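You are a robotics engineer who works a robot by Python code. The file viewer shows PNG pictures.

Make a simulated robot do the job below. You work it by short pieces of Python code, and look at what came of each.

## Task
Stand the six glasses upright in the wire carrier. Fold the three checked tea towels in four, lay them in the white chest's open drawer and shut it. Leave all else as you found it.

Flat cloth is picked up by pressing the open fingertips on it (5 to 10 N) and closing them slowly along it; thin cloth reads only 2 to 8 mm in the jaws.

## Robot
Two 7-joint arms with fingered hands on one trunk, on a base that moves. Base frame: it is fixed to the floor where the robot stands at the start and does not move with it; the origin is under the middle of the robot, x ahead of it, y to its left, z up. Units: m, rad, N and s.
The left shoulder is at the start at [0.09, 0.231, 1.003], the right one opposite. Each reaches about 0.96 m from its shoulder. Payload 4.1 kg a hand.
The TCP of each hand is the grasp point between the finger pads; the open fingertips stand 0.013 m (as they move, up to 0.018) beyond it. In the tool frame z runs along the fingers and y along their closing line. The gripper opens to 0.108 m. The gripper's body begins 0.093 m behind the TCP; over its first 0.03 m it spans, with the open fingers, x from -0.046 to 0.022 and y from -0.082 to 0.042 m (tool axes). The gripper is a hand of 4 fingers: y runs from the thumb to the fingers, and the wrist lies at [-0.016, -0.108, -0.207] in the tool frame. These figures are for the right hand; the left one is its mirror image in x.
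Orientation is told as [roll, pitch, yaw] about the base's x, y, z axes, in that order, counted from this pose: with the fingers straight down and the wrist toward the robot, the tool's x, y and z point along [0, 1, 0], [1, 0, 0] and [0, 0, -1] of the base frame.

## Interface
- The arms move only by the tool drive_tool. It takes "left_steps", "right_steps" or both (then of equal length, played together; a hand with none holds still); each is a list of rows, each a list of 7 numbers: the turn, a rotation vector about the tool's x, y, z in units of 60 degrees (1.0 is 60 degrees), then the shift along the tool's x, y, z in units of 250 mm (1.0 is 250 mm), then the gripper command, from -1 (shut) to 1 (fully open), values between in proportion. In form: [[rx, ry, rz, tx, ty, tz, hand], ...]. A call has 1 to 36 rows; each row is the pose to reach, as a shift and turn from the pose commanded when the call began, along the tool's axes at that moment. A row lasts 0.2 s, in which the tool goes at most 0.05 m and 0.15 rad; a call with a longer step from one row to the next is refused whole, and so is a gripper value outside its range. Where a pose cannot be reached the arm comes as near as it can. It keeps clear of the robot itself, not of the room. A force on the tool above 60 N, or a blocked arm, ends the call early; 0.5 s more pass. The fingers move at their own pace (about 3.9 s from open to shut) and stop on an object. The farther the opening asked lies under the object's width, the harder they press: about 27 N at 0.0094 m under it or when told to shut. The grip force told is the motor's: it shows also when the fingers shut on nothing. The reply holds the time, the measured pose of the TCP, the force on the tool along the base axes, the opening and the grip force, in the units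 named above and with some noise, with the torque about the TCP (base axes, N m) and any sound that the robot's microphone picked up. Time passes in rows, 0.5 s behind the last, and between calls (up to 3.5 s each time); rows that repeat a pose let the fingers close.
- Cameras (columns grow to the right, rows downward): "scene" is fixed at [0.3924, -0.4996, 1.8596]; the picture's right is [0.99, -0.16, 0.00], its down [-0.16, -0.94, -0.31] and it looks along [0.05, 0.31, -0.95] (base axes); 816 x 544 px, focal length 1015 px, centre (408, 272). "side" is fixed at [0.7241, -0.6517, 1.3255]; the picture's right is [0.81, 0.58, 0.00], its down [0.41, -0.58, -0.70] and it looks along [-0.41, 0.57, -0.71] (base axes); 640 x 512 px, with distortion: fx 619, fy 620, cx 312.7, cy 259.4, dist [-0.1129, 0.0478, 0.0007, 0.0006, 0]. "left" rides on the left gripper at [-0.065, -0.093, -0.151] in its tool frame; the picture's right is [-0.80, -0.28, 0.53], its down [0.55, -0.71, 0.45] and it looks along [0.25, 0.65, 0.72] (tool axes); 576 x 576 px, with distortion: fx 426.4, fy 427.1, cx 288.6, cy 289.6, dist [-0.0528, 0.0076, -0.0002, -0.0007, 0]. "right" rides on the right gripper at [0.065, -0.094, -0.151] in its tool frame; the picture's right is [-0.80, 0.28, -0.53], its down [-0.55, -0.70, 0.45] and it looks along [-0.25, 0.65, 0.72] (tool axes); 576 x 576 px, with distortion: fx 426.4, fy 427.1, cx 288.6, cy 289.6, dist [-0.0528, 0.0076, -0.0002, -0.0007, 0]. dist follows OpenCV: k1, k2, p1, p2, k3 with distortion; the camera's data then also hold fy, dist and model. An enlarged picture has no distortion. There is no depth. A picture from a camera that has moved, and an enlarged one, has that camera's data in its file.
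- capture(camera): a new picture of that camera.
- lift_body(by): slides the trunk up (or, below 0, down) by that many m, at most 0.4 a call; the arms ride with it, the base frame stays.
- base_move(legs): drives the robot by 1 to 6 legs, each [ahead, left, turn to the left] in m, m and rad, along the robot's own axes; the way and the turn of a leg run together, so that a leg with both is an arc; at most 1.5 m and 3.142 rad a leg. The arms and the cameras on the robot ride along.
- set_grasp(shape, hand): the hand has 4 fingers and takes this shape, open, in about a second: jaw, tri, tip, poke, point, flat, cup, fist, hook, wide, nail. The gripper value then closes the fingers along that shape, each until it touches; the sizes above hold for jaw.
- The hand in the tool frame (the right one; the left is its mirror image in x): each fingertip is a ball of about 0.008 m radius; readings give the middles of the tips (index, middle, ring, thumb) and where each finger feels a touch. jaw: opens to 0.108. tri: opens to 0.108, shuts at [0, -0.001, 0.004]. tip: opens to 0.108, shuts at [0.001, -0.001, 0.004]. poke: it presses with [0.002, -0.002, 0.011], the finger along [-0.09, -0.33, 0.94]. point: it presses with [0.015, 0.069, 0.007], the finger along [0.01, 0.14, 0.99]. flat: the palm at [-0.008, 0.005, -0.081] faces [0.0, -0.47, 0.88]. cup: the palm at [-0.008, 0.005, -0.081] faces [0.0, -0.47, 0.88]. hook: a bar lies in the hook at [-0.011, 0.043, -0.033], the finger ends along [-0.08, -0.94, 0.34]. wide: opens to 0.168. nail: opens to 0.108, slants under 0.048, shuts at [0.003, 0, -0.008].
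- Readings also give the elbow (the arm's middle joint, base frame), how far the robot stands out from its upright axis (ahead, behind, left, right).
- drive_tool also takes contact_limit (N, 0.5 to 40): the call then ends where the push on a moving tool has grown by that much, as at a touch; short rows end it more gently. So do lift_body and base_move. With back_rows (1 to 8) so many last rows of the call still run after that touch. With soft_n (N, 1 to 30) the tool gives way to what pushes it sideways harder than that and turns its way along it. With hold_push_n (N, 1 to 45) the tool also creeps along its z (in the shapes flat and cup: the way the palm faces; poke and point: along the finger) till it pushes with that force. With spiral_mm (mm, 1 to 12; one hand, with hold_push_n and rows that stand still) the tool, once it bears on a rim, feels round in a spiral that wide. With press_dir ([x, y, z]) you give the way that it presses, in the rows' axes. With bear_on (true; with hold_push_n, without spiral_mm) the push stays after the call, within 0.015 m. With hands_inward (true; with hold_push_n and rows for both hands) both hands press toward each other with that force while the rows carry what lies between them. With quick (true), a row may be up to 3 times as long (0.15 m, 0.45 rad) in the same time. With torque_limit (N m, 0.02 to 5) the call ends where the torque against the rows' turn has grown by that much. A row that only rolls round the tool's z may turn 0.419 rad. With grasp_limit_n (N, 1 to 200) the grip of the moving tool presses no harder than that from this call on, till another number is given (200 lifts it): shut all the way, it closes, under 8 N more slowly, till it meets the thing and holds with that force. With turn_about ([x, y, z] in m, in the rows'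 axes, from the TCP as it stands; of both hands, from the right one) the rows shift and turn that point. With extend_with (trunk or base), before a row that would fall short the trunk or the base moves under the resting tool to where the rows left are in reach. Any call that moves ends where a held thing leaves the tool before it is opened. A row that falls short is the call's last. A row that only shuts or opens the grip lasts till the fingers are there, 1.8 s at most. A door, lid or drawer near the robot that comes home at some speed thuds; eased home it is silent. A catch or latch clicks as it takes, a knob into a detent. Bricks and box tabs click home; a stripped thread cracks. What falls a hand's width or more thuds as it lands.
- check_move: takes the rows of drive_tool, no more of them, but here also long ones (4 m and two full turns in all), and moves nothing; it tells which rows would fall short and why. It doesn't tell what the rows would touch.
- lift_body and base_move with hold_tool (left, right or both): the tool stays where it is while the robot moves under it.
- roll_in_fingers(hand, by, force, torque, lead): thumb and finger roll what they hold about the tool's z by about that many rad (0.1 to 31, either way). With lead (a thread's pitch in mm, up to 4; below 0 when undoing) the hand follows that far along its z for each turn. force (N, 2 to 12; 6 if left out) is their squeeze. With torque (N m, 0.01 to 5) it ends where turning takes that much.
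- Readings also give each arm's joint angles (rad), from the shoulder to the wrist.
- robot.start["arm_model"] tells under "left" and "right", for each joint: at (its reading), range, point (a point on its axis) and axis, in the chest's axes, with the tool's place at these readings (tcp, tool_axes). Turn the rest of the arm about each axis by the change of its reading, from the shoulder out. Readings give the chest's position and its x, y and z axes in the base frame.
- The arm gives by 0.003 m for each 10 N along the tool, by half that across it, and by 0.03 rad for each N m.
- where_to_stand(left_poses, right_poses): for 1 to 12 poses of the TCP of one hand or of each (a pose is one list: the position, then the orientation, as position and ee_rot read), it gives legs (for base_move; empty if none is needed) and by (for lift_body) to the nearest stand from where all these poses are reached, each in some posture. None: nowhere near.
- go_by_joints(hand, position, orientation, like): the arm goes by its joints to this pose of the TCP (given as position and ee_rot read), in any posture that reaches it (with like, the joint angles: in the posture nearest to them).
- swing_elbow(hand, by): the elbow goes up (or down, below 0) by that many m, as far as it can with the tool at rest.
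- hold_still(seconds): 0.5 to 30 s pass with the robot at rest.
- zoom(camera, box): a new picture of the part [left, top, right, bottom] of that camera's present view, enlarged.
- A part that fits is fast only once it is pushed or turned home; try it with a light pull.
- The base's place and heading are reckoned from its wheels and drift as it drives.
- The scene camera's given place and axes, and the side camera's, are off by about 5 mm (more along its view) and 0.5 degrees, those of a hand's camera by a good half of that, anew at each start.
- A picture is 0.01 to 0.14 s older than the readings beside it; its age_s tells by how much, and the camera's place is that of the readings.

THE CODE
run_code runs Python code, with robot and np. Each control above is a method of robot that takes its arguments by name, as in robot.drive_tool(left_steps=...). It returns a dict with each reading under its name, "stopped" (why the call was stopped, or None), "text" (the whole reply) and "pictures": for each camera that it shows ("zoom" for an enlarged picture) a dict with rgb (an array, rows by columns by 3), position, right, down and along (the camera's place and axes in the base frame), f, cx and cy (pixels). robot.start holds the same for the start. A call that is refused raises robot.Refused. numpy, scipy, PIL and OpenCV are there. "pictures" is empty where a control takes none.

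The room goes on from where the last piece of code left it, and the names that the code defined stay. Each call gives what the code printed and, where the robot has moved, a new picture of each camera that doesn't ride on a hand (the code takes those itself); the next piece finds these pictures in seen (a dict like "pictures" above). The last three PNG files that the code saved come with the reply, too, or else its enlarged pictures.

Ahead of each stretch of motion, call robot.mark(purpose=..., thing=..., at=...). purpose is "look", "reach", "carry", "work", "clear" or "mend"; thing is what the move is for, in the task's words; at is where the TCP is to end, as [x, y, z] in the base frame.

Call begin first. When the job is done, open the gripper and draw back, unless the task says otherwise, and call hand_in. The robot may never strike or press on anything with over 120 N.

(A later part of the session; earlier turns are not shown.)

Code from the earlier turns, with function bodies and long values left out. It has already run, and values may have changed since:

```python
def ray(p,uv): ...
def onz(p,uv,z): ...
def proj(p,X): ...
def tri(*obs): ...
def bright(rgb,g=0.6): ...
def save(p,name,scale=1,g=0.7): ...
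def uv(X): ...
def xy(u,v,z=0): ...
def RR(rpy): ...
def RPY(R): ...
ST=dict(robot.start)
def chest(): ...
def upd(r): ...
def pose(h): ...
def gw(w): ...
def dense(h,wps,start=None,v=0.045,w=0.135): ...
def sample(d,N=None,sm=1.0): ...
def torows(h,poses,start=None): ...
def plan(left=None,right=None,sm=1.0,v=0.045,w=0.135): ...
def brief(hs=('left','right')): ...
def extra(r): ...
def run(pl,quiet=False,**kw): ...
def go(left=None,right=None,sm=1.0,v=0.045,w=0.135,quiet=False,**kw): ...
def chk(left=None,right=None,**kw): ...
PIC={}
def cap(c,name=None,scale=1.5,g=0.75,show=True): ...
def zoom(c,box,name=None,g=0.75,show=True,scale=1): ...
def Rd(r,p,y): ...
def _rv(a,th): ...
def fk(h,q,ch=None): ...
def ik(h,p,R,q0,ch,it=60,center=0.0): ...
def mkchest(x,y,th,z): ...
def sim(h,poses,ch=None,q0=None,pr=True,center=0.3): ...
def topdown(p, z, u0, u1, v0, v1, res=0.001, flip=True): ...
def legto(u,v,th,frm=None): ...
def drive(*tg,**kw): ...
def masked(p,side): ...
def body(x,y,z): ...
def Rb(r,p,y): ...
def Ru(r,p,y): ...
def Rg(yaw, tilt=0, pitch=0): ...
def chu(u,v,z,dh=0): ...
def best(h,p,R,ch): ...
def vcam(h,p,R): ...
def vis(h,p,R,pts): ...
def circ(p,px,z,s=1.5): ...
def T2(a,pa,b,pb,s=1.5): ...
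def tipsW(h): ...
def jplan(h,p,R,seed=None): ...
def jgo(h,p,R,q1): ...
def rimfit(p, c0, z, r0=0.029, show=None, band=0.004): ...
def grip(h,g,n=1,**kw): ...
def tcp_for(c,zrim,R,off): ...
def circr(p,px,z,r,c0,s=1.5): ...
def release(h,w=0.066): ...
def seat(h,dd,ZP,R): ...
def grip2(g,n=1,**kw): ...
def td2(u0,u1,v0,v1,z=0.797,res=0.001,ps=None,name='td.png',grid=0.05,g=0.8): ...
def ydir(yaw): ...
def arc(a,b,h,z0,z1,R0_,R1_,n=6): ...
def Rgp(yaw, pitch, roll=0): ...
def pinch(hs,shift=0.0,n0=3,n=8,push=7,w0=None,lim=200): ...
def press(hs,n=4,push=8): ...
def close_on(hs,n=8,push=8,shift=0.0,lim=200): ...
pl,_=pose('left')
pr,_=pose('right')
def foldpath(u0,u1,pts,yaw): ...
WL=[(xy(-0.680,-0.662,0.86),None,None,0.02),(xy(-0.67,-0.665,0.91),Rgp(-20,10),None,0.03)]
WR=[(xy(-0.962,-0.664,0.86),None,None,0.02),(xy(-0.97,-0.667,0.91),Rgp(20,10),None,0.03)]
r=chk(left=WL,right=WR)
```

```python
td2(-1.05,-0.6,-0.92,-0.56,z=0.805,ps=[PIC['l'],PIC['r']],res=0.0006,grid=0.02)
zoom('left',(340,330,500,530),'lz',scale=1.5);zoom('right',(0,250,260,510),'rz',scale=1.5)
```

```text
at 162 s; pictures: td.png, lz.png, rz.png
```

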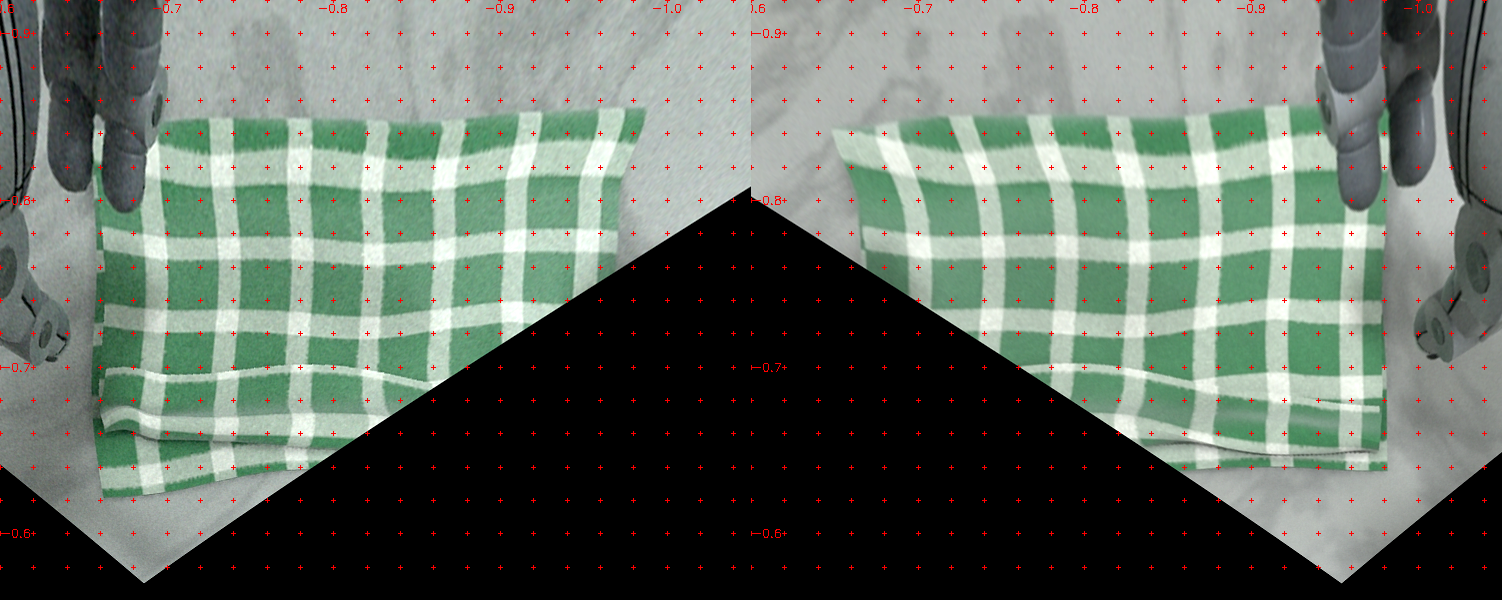

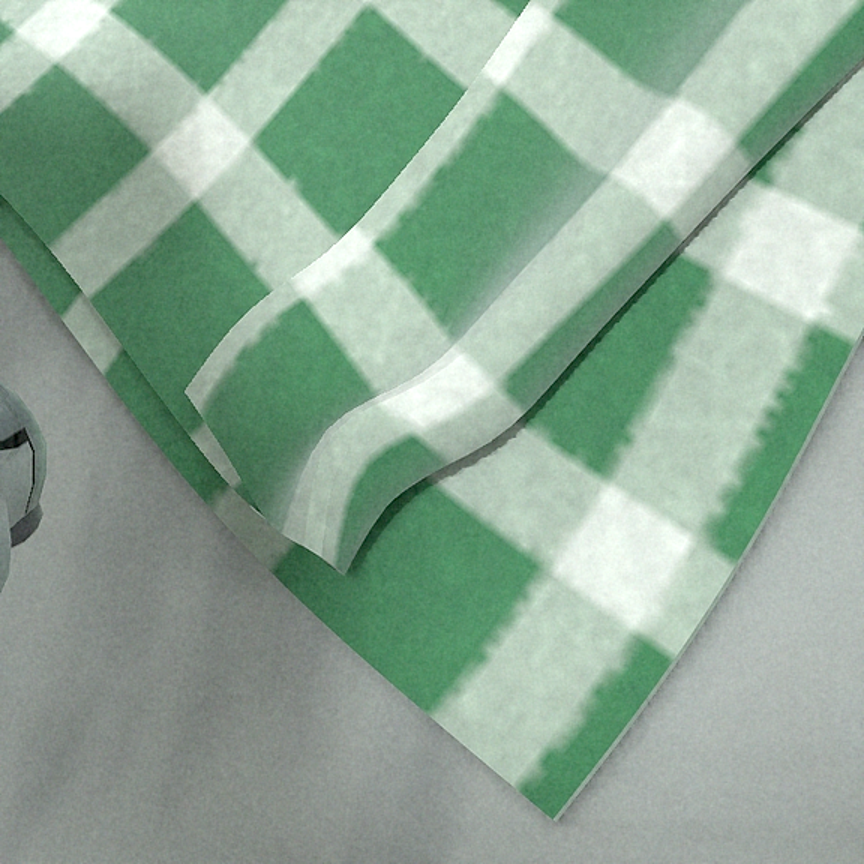

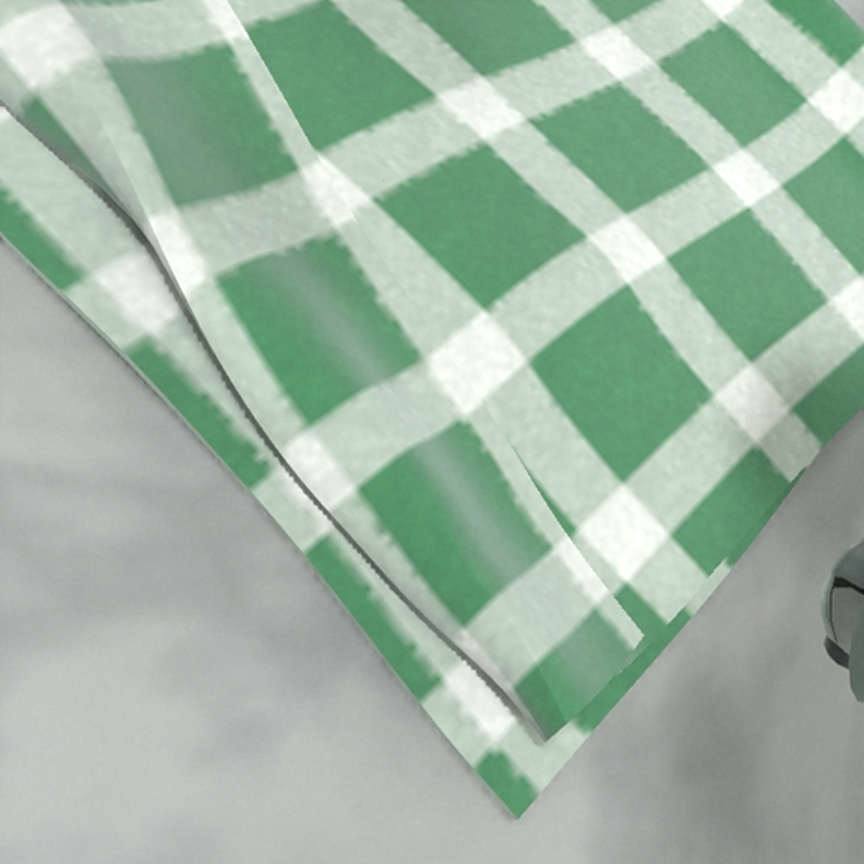

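```python
def ftcp(h,R,u,v,zc,w=None):
    w=ST[h+'_width'] if w is None else w
    return xy(u,v,zc)-R@np.array([0,w/2+0.0085,0.004])
Rl=Rgp(-8,-14);Rr2=Rgp(8,-14)
robot.mark(purpose='work',thing='green tea towel, stroke the edge flat',at=list(map(float,xy(-0.70,-0.6,0.83))))
WL=[(ftcp('left',Rl,-0.70,-0.70,0.835),Rl),(ftcp('left',Rl,-0.70,-0.697,0.8125),None,None,0.012)]
WR=[(ftcp('right',Rr2,-0.925,-0.685,0.835),Rr2),(ftcp('right',Rr2,-0.925,-0.682,0.8125),None,None,0.012)]
SL=[(ftcp('left',Rl,-0.70,-0.657,0.8125),None,None,0.01)];SR=[(ftcp('right',Rr2,-0.925,-0.65,0.8125),None,None,0.01)]
r=chk(left=WL+SL+[(ftcp('left',Rl,-0.70,-0.61,0.8125),)],right=WR+SR+[(ftcp('right',Rr2,-0.925,-0.61,0.8125),)])
if 'would fall short' not in r['text']:
    go(left=WL,right=WR);print(uv(tipsW('left')),uv(tipsW('right')))
    go(left=SL,right=SR);cap('left','l');cap('right','r')
```

```text
rows 12 every row is in reach
left fingertips at the last pose, as now bent (base frame): [[-0.167, -0.918, 0.814], [-0.152, -0.908, 0.813], [-0.142, -0.885, 0.883], [-0.183, -0.87, 0.827]]
right fingertips at the last pose, as now bent (base frame): [[-0.327, -1.049, 0.813], [-0.339, -1.062, 0.812], [-0.366, -1.065, 0.882], [-0.371, -1.023, 0.826]]
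  >> left joints allow a turn about the tool's z of: [4.538, -1.396]
  >> right joints allow a turn about the tool's z of: [0.873, -4.538]
t=163.6 stopped=None base=[-0.4846, -0.7004, -0.877] chestz=1.2748
 left: xyz=[-0.116, -0.961, 0.823] uv=[-0.6966, -0.6721, 0.823] rpy=[-0.035, 0.244, -1.037] F=[0.0, 0.1, -0.9] w=0.0355 gf=0.0 q=[0.572, 0.798, -1.288, 2.276, 0.354, -1.464, 1.388] elbow=[-0.34, -0.51, 1.05]
 right: xyz=[-0.305, -1.0955, 0.8224] uv=[-0.9281, -0.6571, 0.8224] rpy=[0.031, 0.241, -0.744] F=[0.5, -0.6, -0.5] w=0.0358 gf=0.0 q=[0.07, 0.312, -0.73, 2.241, 0.047, -1.735, 0.707] elbow=[-1.15, -0.36, 0.91]
[[-0.7093 -0.6937  0.813 ]
 [-0.6915 -0.6965  0.8119]
 [-0.6693 -0.6834  0.8819]
 [-0.6904 -0.6465  0.8266]] [[-0.9149 -0.6785  0.813 ]
 [-0.9337 -0.6813  0.8118]
 [-0.9561 -0.6664  0.8819]
 [-0.9333 -0.6318  0.8253]]
  >> left joints allow a turn about the tool's z of: [4.712, -0.524]
  >> right joints allow a turn about the tool's z of: [0.873, -4.712]
t=165.5 stopped=None base=[-0.4846, -0.7004, -0.877] chestz=1.2745
 left: xyz=[-0.1404, -0.9297, 0.8232] uv=[-0.6958, -0.6324, 0.8232] rpy=[-0.035, 0.244, -1.037] F=[0.5, -0.8, -0.7] w=0.0355 gf=0.0 q=[0.52, 0.808, -1.335, 2.358, 0.271, -1.515, 1.429] elbow=[-0.34, -0.5, 1.04]
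 right: xyz=[-0.3252, -1.0713, 0.823] uv=[-0.9285, -0.6255, 0.823] rpy=[0.033, 0.239, -0.744] F=[0.5, -0.4, 0.2] w=0.0358 gf=0.1 q=[0.005, 0.323, -0.771, 2.306, -0.007, -1.744, 0.717] elbow=[-1.16, -0.34, 0.9]
at 166 s; pictures: scene, side, l.png, r.png
```

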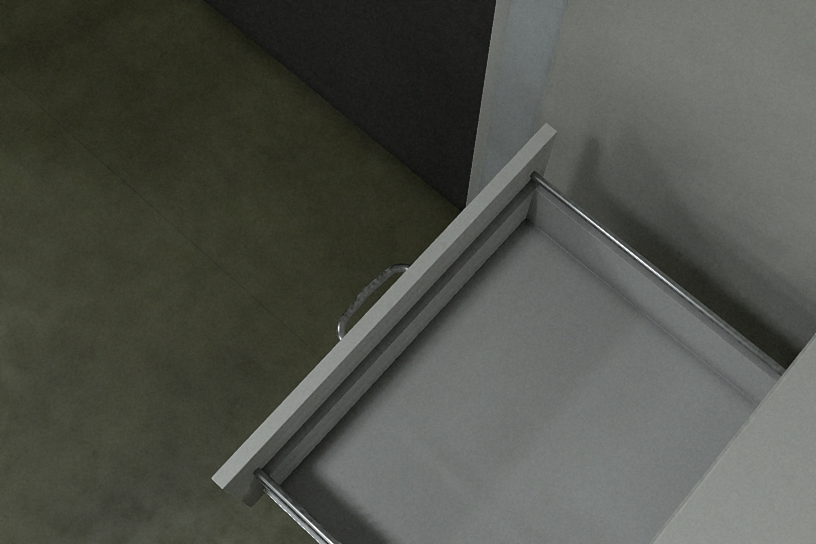

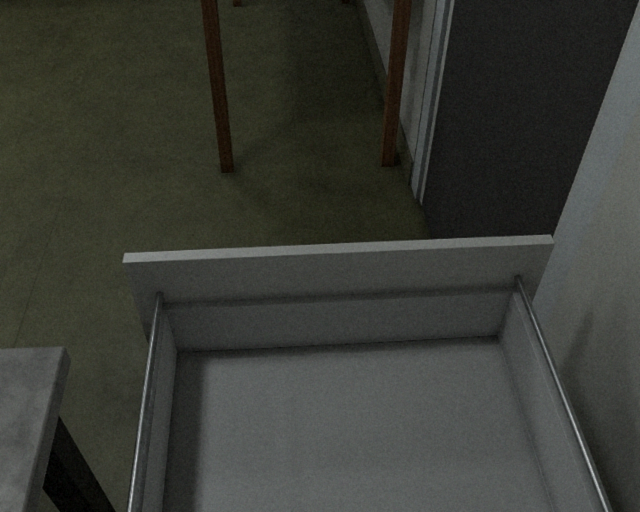

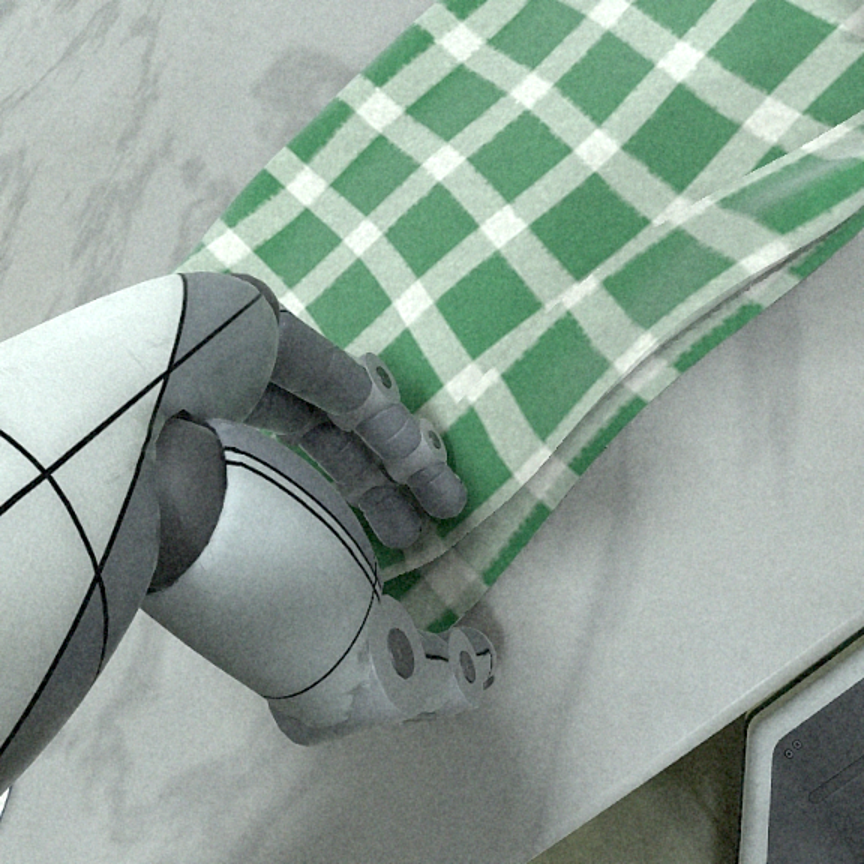

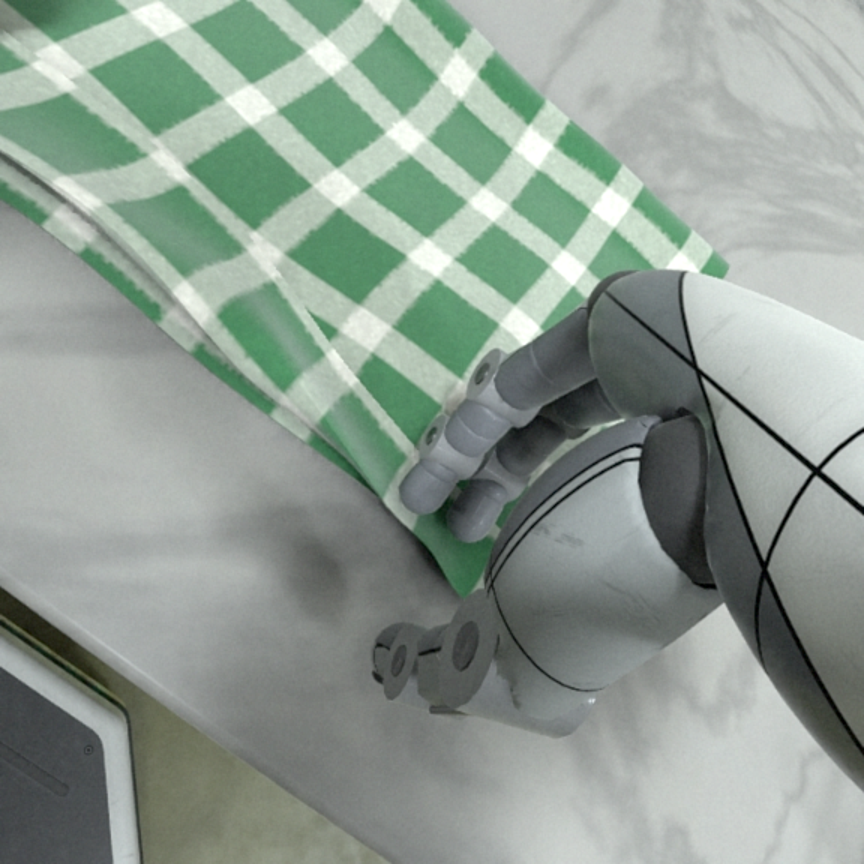

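```python
td2(-1.05,-0.6,-0.8,-0.56,z=0.805,ps=[PIC['l'],PIC['r']],res=0.0006,grid=0.02)
print(uv(onz(PIC['l'],np.array([(478,392),(440,430)])/1.5,0.805)),uv(onz(PIC['r'],np.array([(410,450),(345,380)])/1.5,0.805)))
robot.mark(purpose='mend',thing='green tea towel, stroke the edge flat',at=list(map(float,xy(-0.70,-0.6,0.82))))
WL=[(ftcp('left',Rl,-0.70,-0.66,0.826),None,None,0.015),(ftcp('left',Rl,-0.703,-0.684,0.826),None,None,0.015),(ftcp('left',Rl,-0.703,-0.684,0.812),None,None,0.012)]
WR=[(ftcp('right',Rr2,-0.925,-0.652,0.824),None,None,0.015),(ftcp('right',Rr2,-0.925,-0.659,0.824),None,None,0.015),(ftcp('right',Rr2,-0.925,-0.659,0.812),None,None,0.012)]
go(left=WL,right=WR,quiet=True)
press(('left','right'),4,4)
cap('left','l');cap('right','r')
```

```text
[[-0.735  -0.6786  0.805 ]
 [-0.7167 -0.6771  0.805 ]] [[-0.9082 -0.6594  0.805 ]
 [-0.8766 -0.6637  0.805 ]]
  >> left joints allow a turn about the tool's z of: [4.538, -1.396]
  >> right joints allow a turn about the tool's z of: [0.873, -4.712]
  >> left_mean force: [0.05, -0.2, 2.39]
  >> right_mean force: [0.06, 0.54, 2.52]
  >> left joints allow a turn about the tool's z of: [4.538, -1.396]
  >> right joints allow a turn about the tool's z of: [0.873, -4.712]
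t=168.0 stopped=None base=[-0.4846, -0.7004, -0.877] chestz=1.2746
 left: xyz=[-0.1262, -0.9526, 0.8204] uv=[-0.6992, -0.6591, 0.8204] rpy=[-0.035, 0.239, -1.037] F=[0.5, -0.2, 3.5] w=0.0355 gf=0.0 q=[0.548, 0.791, -1.302, 2.295, 0.314, -1.482, 1.398] elbow=[-0.34, -0.51, 1.04]
 right: xyz=[-0.32, -1.0782, 0.8214] uv=[-0.9288, -0.6342, 0.8214] rpy=[0.033, 0.237, -0.744] F=[0.2, 0.9, 3.0] w=0.0358 gf=0.1 q=[0.019, 0.319, -0.757, 2.285, 0.005, -1.735, 0.71] elbow=[-1.16, -0.34, 0.9]
[[-0.7129, -0.681, 0.8107], [-0.6939, -0.6842, 0.8097], [-0.6719, -0.6701, 0.8793], [-0.693, -0.6335, 0.8238]]
[[-0.9156, -0.6557, 0.8121], [-0.9344, -0.6585, 0.8108], [-0.957, -0.6433, 0.8809], [-0.934, -0.6089, 0.8242]]
at 168 s; pictures: scene, side, td.png, l.png, r.png
```

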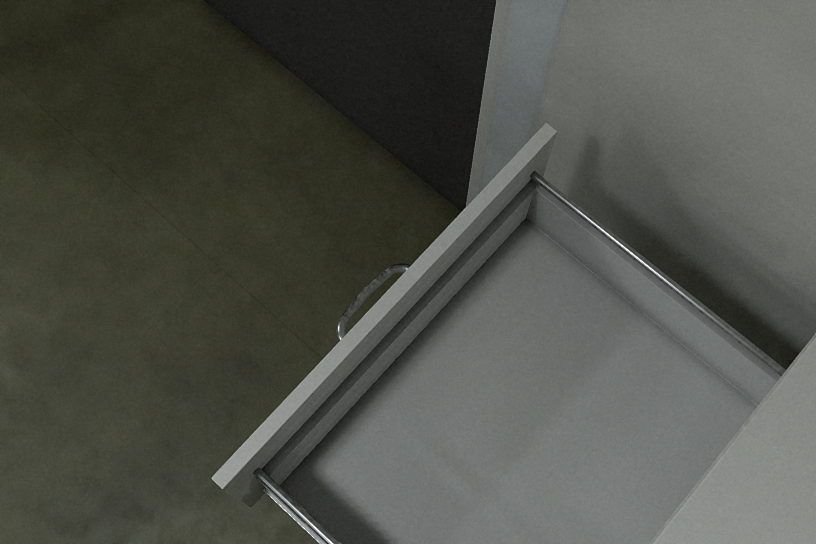

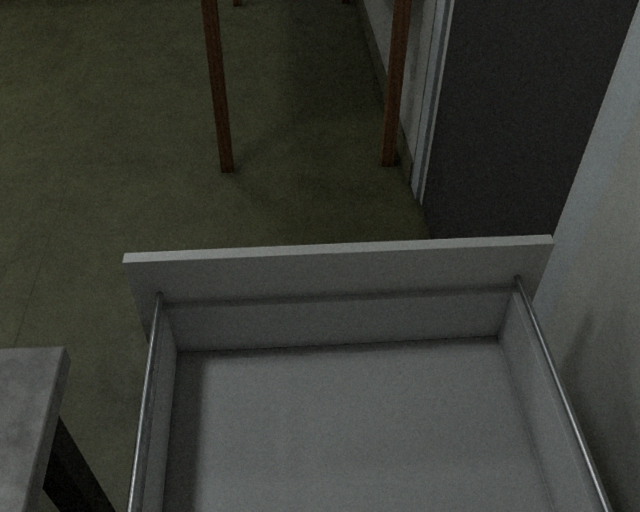

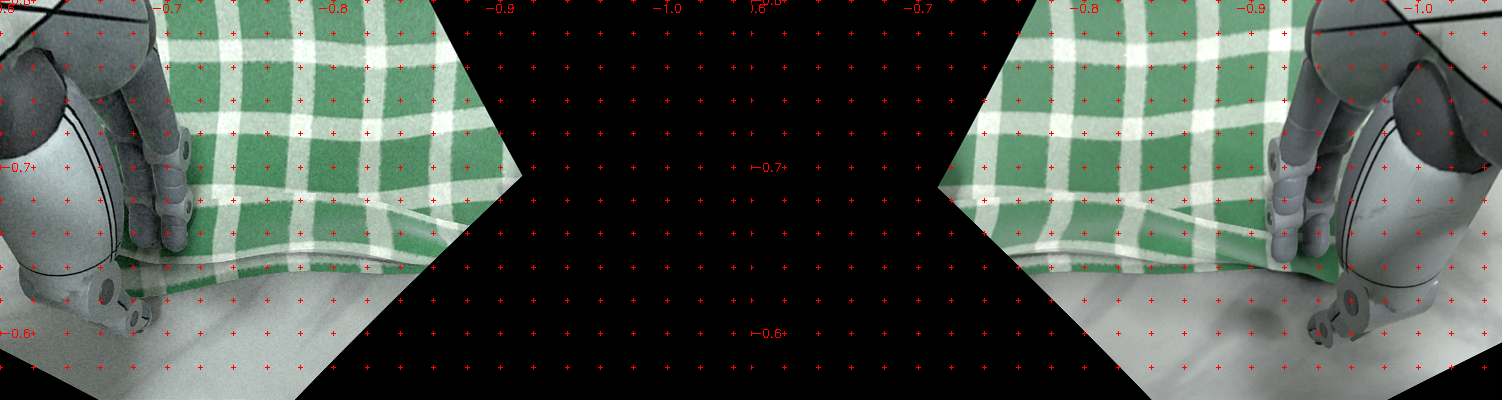

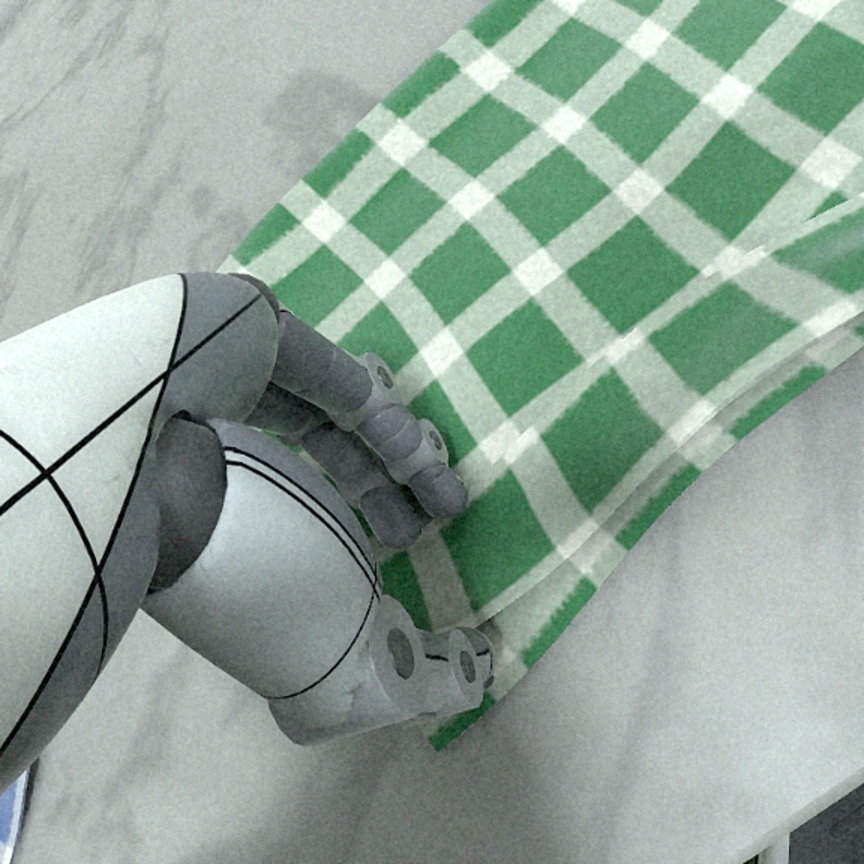

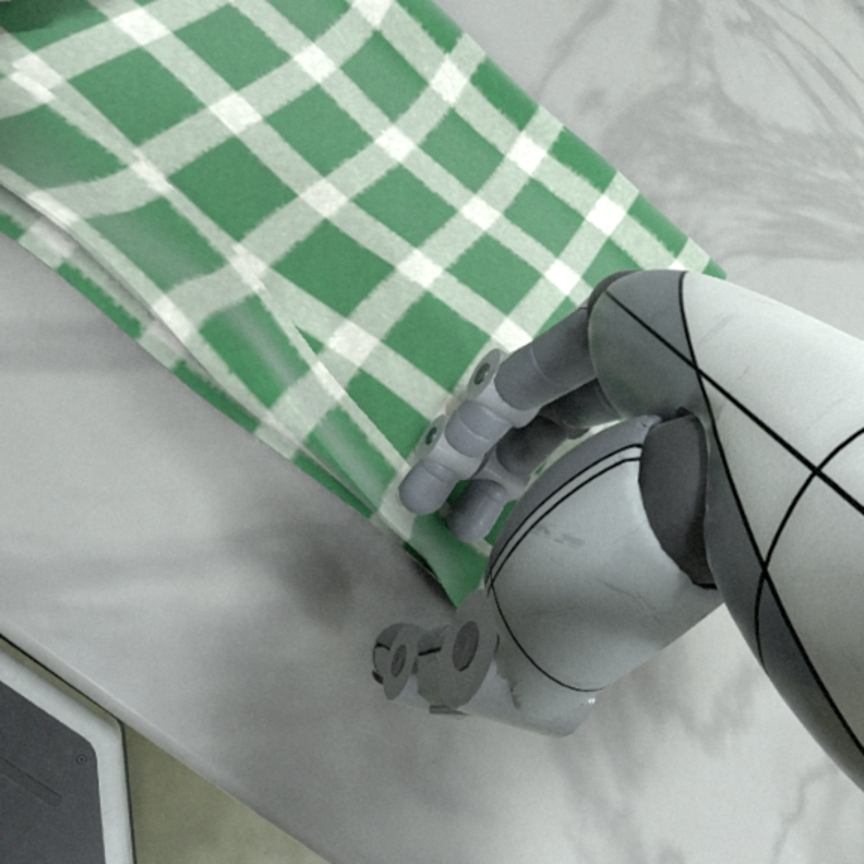

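```python
pl,_=pose('left');pr,_=pose('right')
WL=[(pl+xy(0,0.002,0.002),None,None,None,0.7),(pl+xy(0,0.009,0.002),None,None,None,1),(pl+xy(0,0.011,0.0003),None,None,None,0.7),(pl+xy(0,0.06,0.0003),None,None,0.009)]
WR=[(pr+xy(0,0.036,0.0003),None,None,0.009)]
go(left=WL,right=WR,sm=0.5);cap('left','l');cap('right','r')
td2(-1.05,-0.6,-0.8,-0.56,z=0.803,ps=[PIC['l'],PIC['r']],res=0.0006,grid=0.02)
```

```text
>> left joints allow a turn about the tool's z of: [1.396, -0.524]
  >> right joints allow a turn about the tool's z of: [0.873, -5.585]
t=170.3 stopped=None base=[-0.4846, -0.7004, -0.877] chestz=1.2746
 left: xyz=[-0.1649, -0.9063, 0.8208] uv=[-0.7, -0.5988, 0.8208] rpy=[-0.035, 0.243, -1.037] F=[0.7, -1.9, 1.8] w=0.0355 gf=0.1 q=[0.461, 0.792, -1.374, 2.409, 0.183, -1.566, 1.449] elbow=[-0.34, -0.48, 1.02]
 right: xyz=[-0.3424, -1.0503, 0.8212] uv=[-0.9286, -0.5984, 0.8212] rpy=[0.033, 0.237, -0.744] F=[0.8, 0.9, 1.4] w=0.036 gf=0.1 q=[-0.056, 0.33, -0.812, 2.349, -0.063, -1.738, 0.721] elbow=[-1.16, -0.31, 0.9]
at 170 s; pictures: scene, side, l.png, r.png, td.png
```

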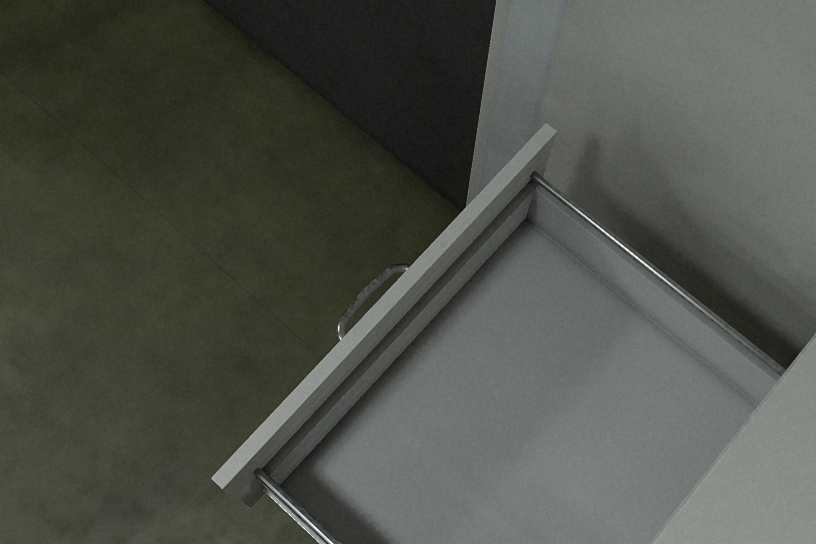

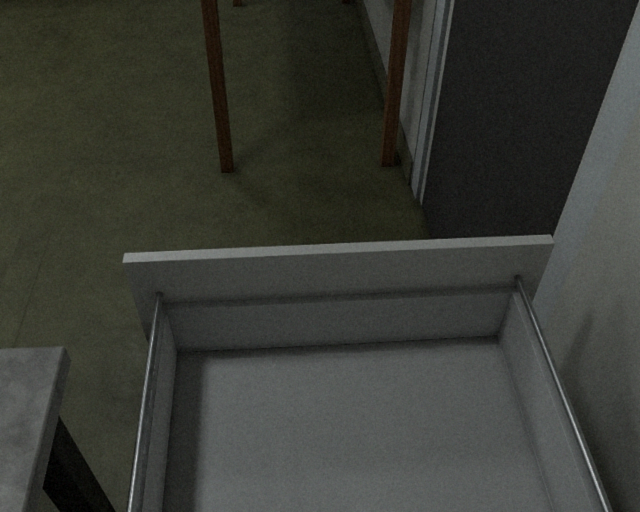

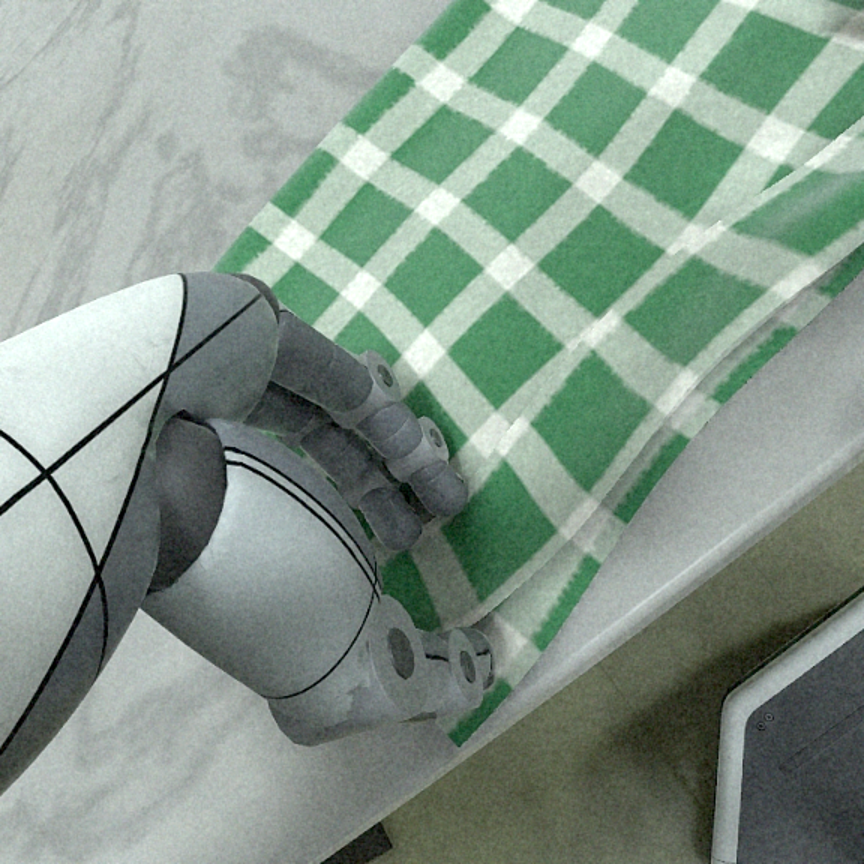

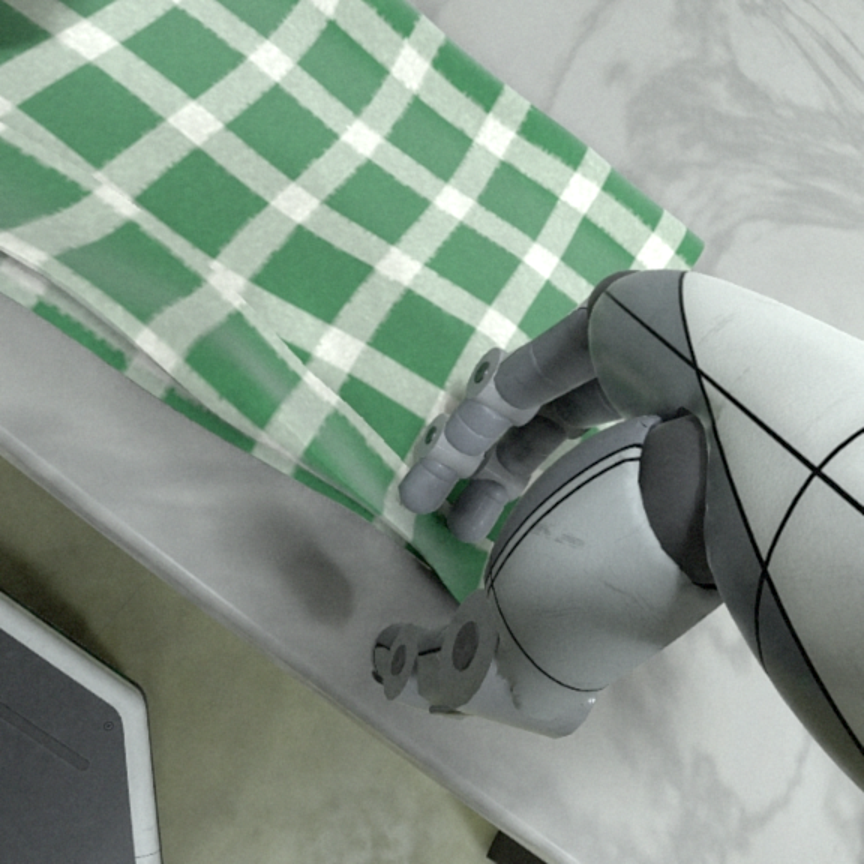

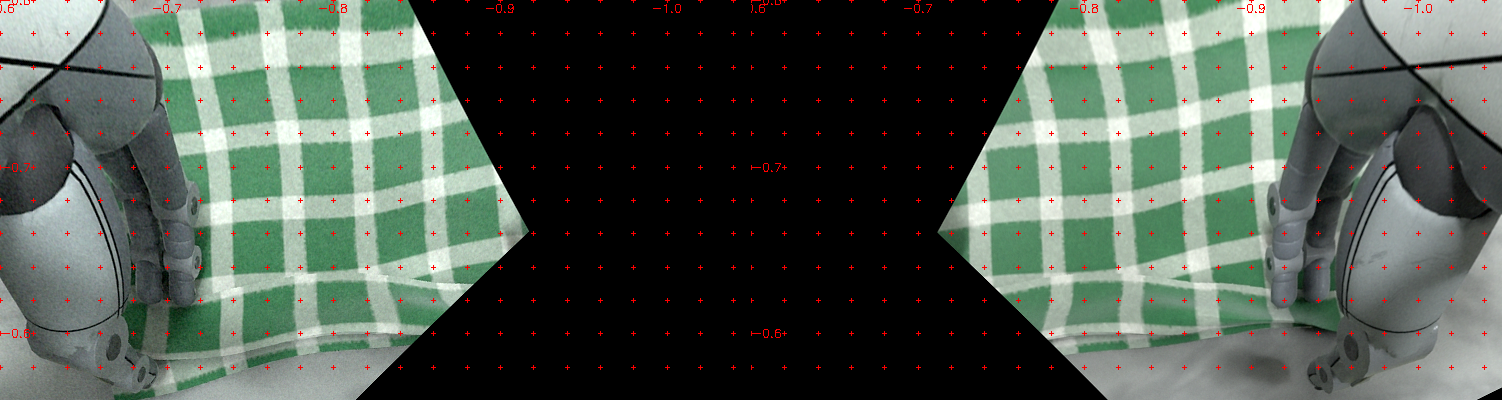

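```python
pl,_=pose('left');pr,_=pose('right')
robot.mark(purpose='mend',thing='green tea towel, lift it by the fold',at=list(map(float,xy(-0.67,-0.775,0.815))))
WL=[(pl+[0,0,0.025],None,None,0.015),(xy(-0.675,-0.75,0.89),Rg(-5,0,-1))];WR=[(pr+[0,0,0.025],None,None,0.015),(xy(-0.945,-0.785,0.89),Rg(8,0,-1))]
r=chk(left=WL,right=WR)
go(left=WL,right=WR);cap('left','l');cap('right','r')
td2(-1.05,-0.6,-0.9,-0.62,z=0.808,ps=[PIC['l'],PIC['r']],res=0.0006,grid=0.02)
```

```text
rows 7 every row is in reach
left fingertips at the last pose, as now bent (base frame): [[-0.044, -1.034, 0.883], [-0.028, -1.023, 0.884], [-0.03, -0.987, 0.948], [-0.062, -0.985, 0.886]]
right fingertips at the last pose, as now bent (base frame): [[-0.213, -1.216, 0.885], [-0.225, -1.229, 0.885], [-0.261, -1.221, 0.949], [-0.258, -1.189, 0.887]]
  >> left joints allow a turn about the tool's z of: [4.712, -0.698]
  >> right joints allow a turn about the tool's z of: [1.047, -4.363]
t=172.9 stopped=None base=[-0.4846, -0.7004, -0.877] chestz=1.2749
 left: xyz=[-0.0489, -1.0075, 0.8874] uv=[-0.674, -0.7505, 0.8874] rpy=[0.003, 0.023, -0.969] F=[-0.2, -0.5, -1.1] w=0.0355 gf=0.0 q=[0.634, 0.843, -1.201, 2.281, 0.251, -1.478, 1.393] elbow=[-0.33, -0.53, 1.07]
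 right: xyz=[-0.2375, -1.205, 0.8896] uv=[-0.9449, -0.7846, 0.8896] rpy=[0.002, 0.023, -0.745] F=[-0.5, 0.6, -1.0] w=0.0355 gf=0.0 q=[0.283, 0.333, -0.599, 2.14, 0.089, -1.634, 0.648] elbow=[-1.16, -0.45, 0.93]
at 173 s; pictures: scene, side, l.png, r.png, td.png
```

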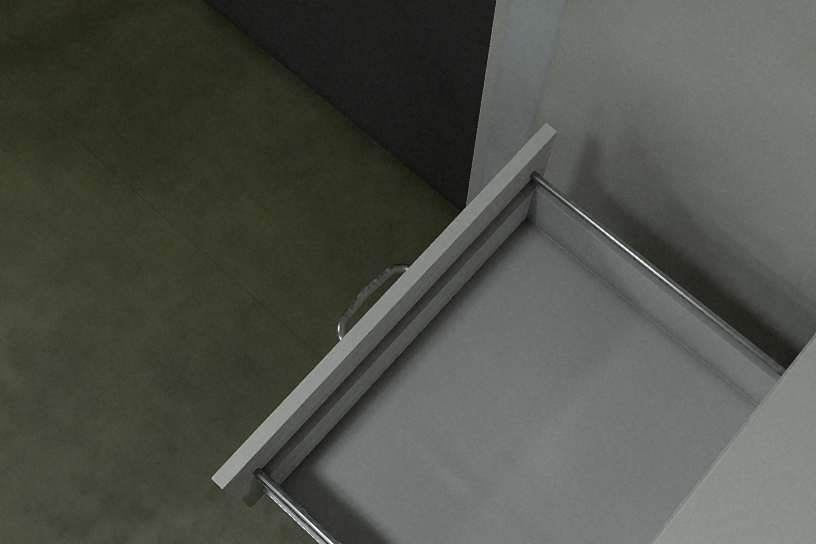

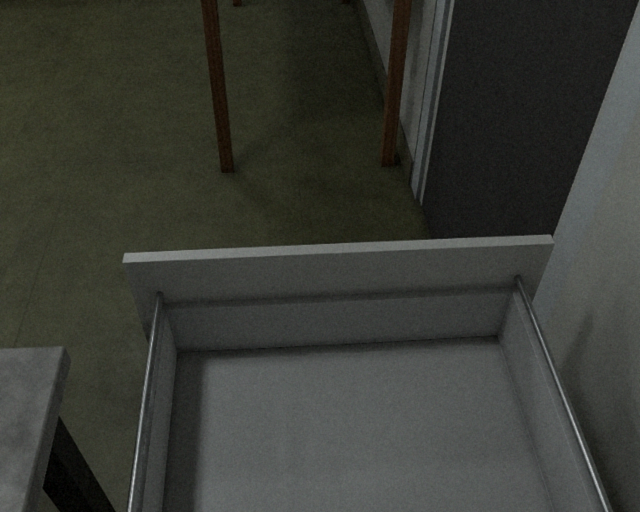

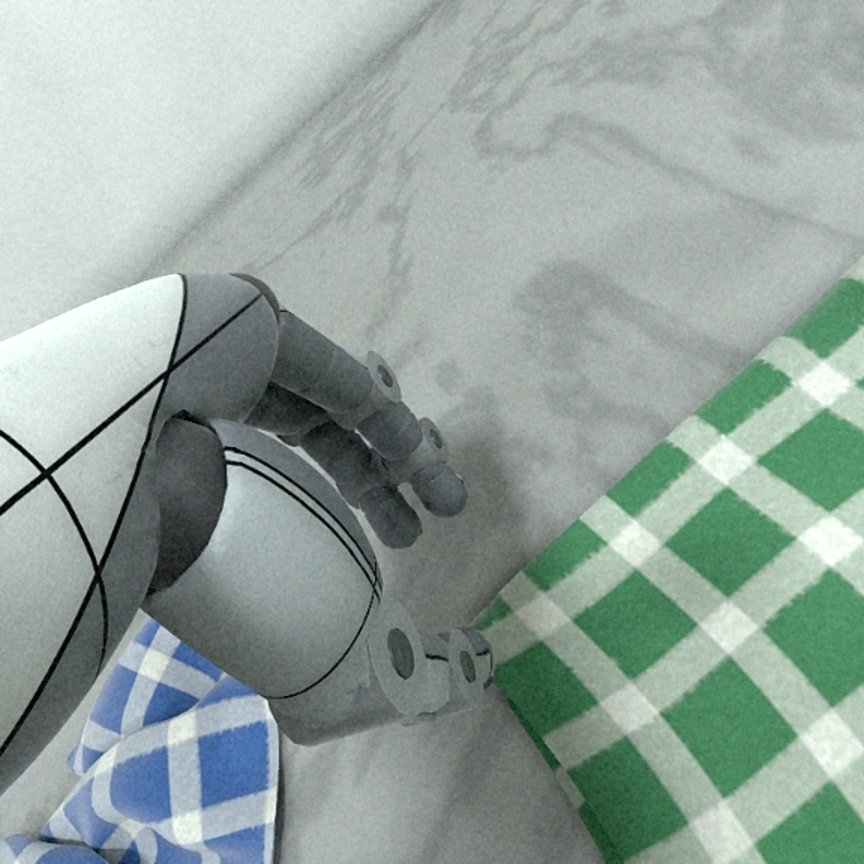

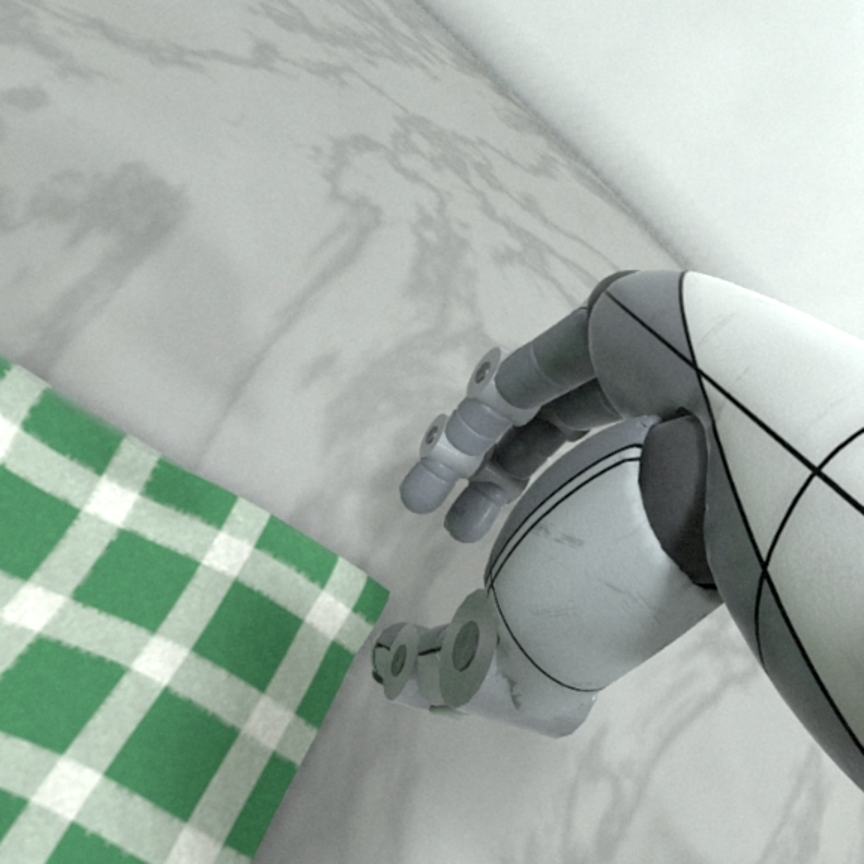

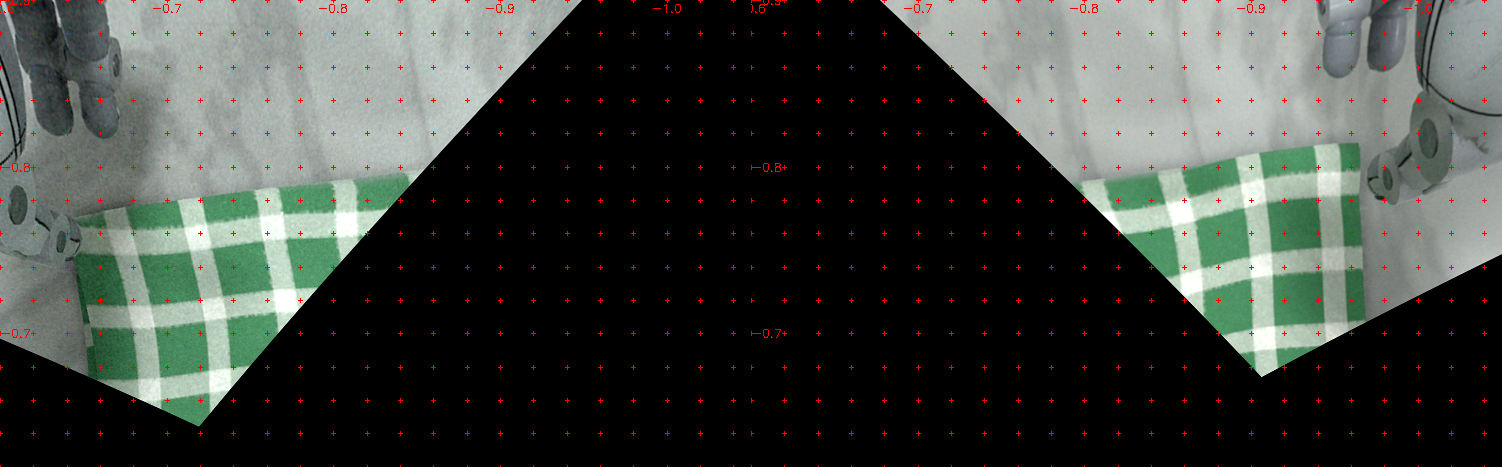

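```python
tl=np.array([-0.668,-0.760]);tr=np.array([-0.941,-0.799])
go(left=[(xy(*tl,0.835),Rg(2,0,-1)),(xy(*tl,0.8125),None,None,0.012)],right=[(xy(*tr,0.835),Rg(8,0,-1)),(xy(*tr,0.8125),None,None,0.012)],v=0.03,quiet=True)
press(('left','right'),2,7)
close_on(('left','right'),push=7)
zoom('left',(220,280,420,480),'l',scale=1.5);zoom('right',(156,280,356,480),'r',scale=1.5)
```

```text
>> left joints allow a turn about the tool's z of: [1.396, -0.873]
  >> right joints allow a turn about the tool's z of: [1.222, -4.363]
  >> left_mean force: [0.23, 0.19, 6.38]
  >> right_mean force: [0.17, 0.33, 5.97]
  >> left joints allow a turn about the tool's z of: [1.396, -0.873]
  >> right joints allow a turn about the tool's z of: [1.222, -4.363]
t=175.2 stopped=None base=[-0.4846, -0.7003, -0.877] chestz=1.275
 left: xyz=[-0.0393, -1.0117, 0.814] uv=[-0.6692, -0.7598, 0.814] rpy=[-0.004, 0.017, -0.855] F=[0.9, 0.7, 8.7] w=0.0331 gf=0.0 q=[0.55, 0.768, -1.243, 2.087, 0.117, -1.391, 1.475] elbow=[-0.35, -0.51, 1.04]
 right: xyz=[-0.2253, -1.2141, 0.8139] uv=[-0.9412, -0.7994, 0.8139] rpy=[0.0, 0.016, -0.745] F=[-0.2, 0.5, 6.9] w=0.0358 gf=0.1 q=[0.229, 0.319, -0.637, 1.941, 0.028, -1.395, 0.649] elbow=[-1.15, -0.43, 0.92]
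[[-0.6785, -0.7853, 0.8094], [-0.6599, -0.7847, 0.8097], [-0.6425, -0.7527, 0.8738], [-0.6683, -0.735, 0.8104]]
[[-0.9285, -0.8233, 0.8091], [-0.9467, -0.8256, 0.8086], [-0.9693, -0.7952, 0.8739], [-0.9464, -0.7741, 0.811]]
  >> left_mean force: [1.17, -0.1, 6.43]
  >> left_touch: [[-0.0076, 0.0132, 0.0111], -, -, -]
  >> right_mean force: [0.23, 1.3, 6.4]
  >> left joints allow a turn about the tool's z of: [1.396, -0.873]
  >> right joints allow a turn about the tool's z of: [1.047, -4.363]
t=178.9 stopped=None base=[-0.4847, -0.7004, -0.877] chestz=1.2749
 left: xyz=[-0.0392, -1.013, 0.8123] uv=[-0.6699, -0.7609, 0.8123] rpy=[-0.007, 0.009, -0.855] F=[0.5, -0.4, 7.8] w=0.0072 gf=26.8 q=[0.543, 0.766, -1.243, 2.082, 0.101, -1.382, 1.477] elbow=[-0.35, -0.51, 1.03]
 right: xyz=[-0.2243, -1.2144, 0.8124] uv=[-0.9406, -0.8002, 0.8124] rpy=[0.002, 0.01, -0.745] F=[0.7, 2.2, 6.9] w=0.0053 gf=27.1 q=[0.225, 0.319, -0.639, 1.937, 0.021, -1.386, 0.651] elbow=[-1.15, -0.43, 0.92]
[[-0.0075, 0.0124, 0.0037], [0.0066, 0.0102, 0.0022], [0.0268, -0.0054, -0.0699], [-0.002, -0.004, 0.0005]]
[[0.0091, 0.0086, 0.0022], [-0.008, 0.0085, 0.0029], [-0.0272, -0.0043, -0.071], [0.0019, -0.0044, 0.0006]]
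at 179 s; pictures: scene, side, l.png, r.png
```

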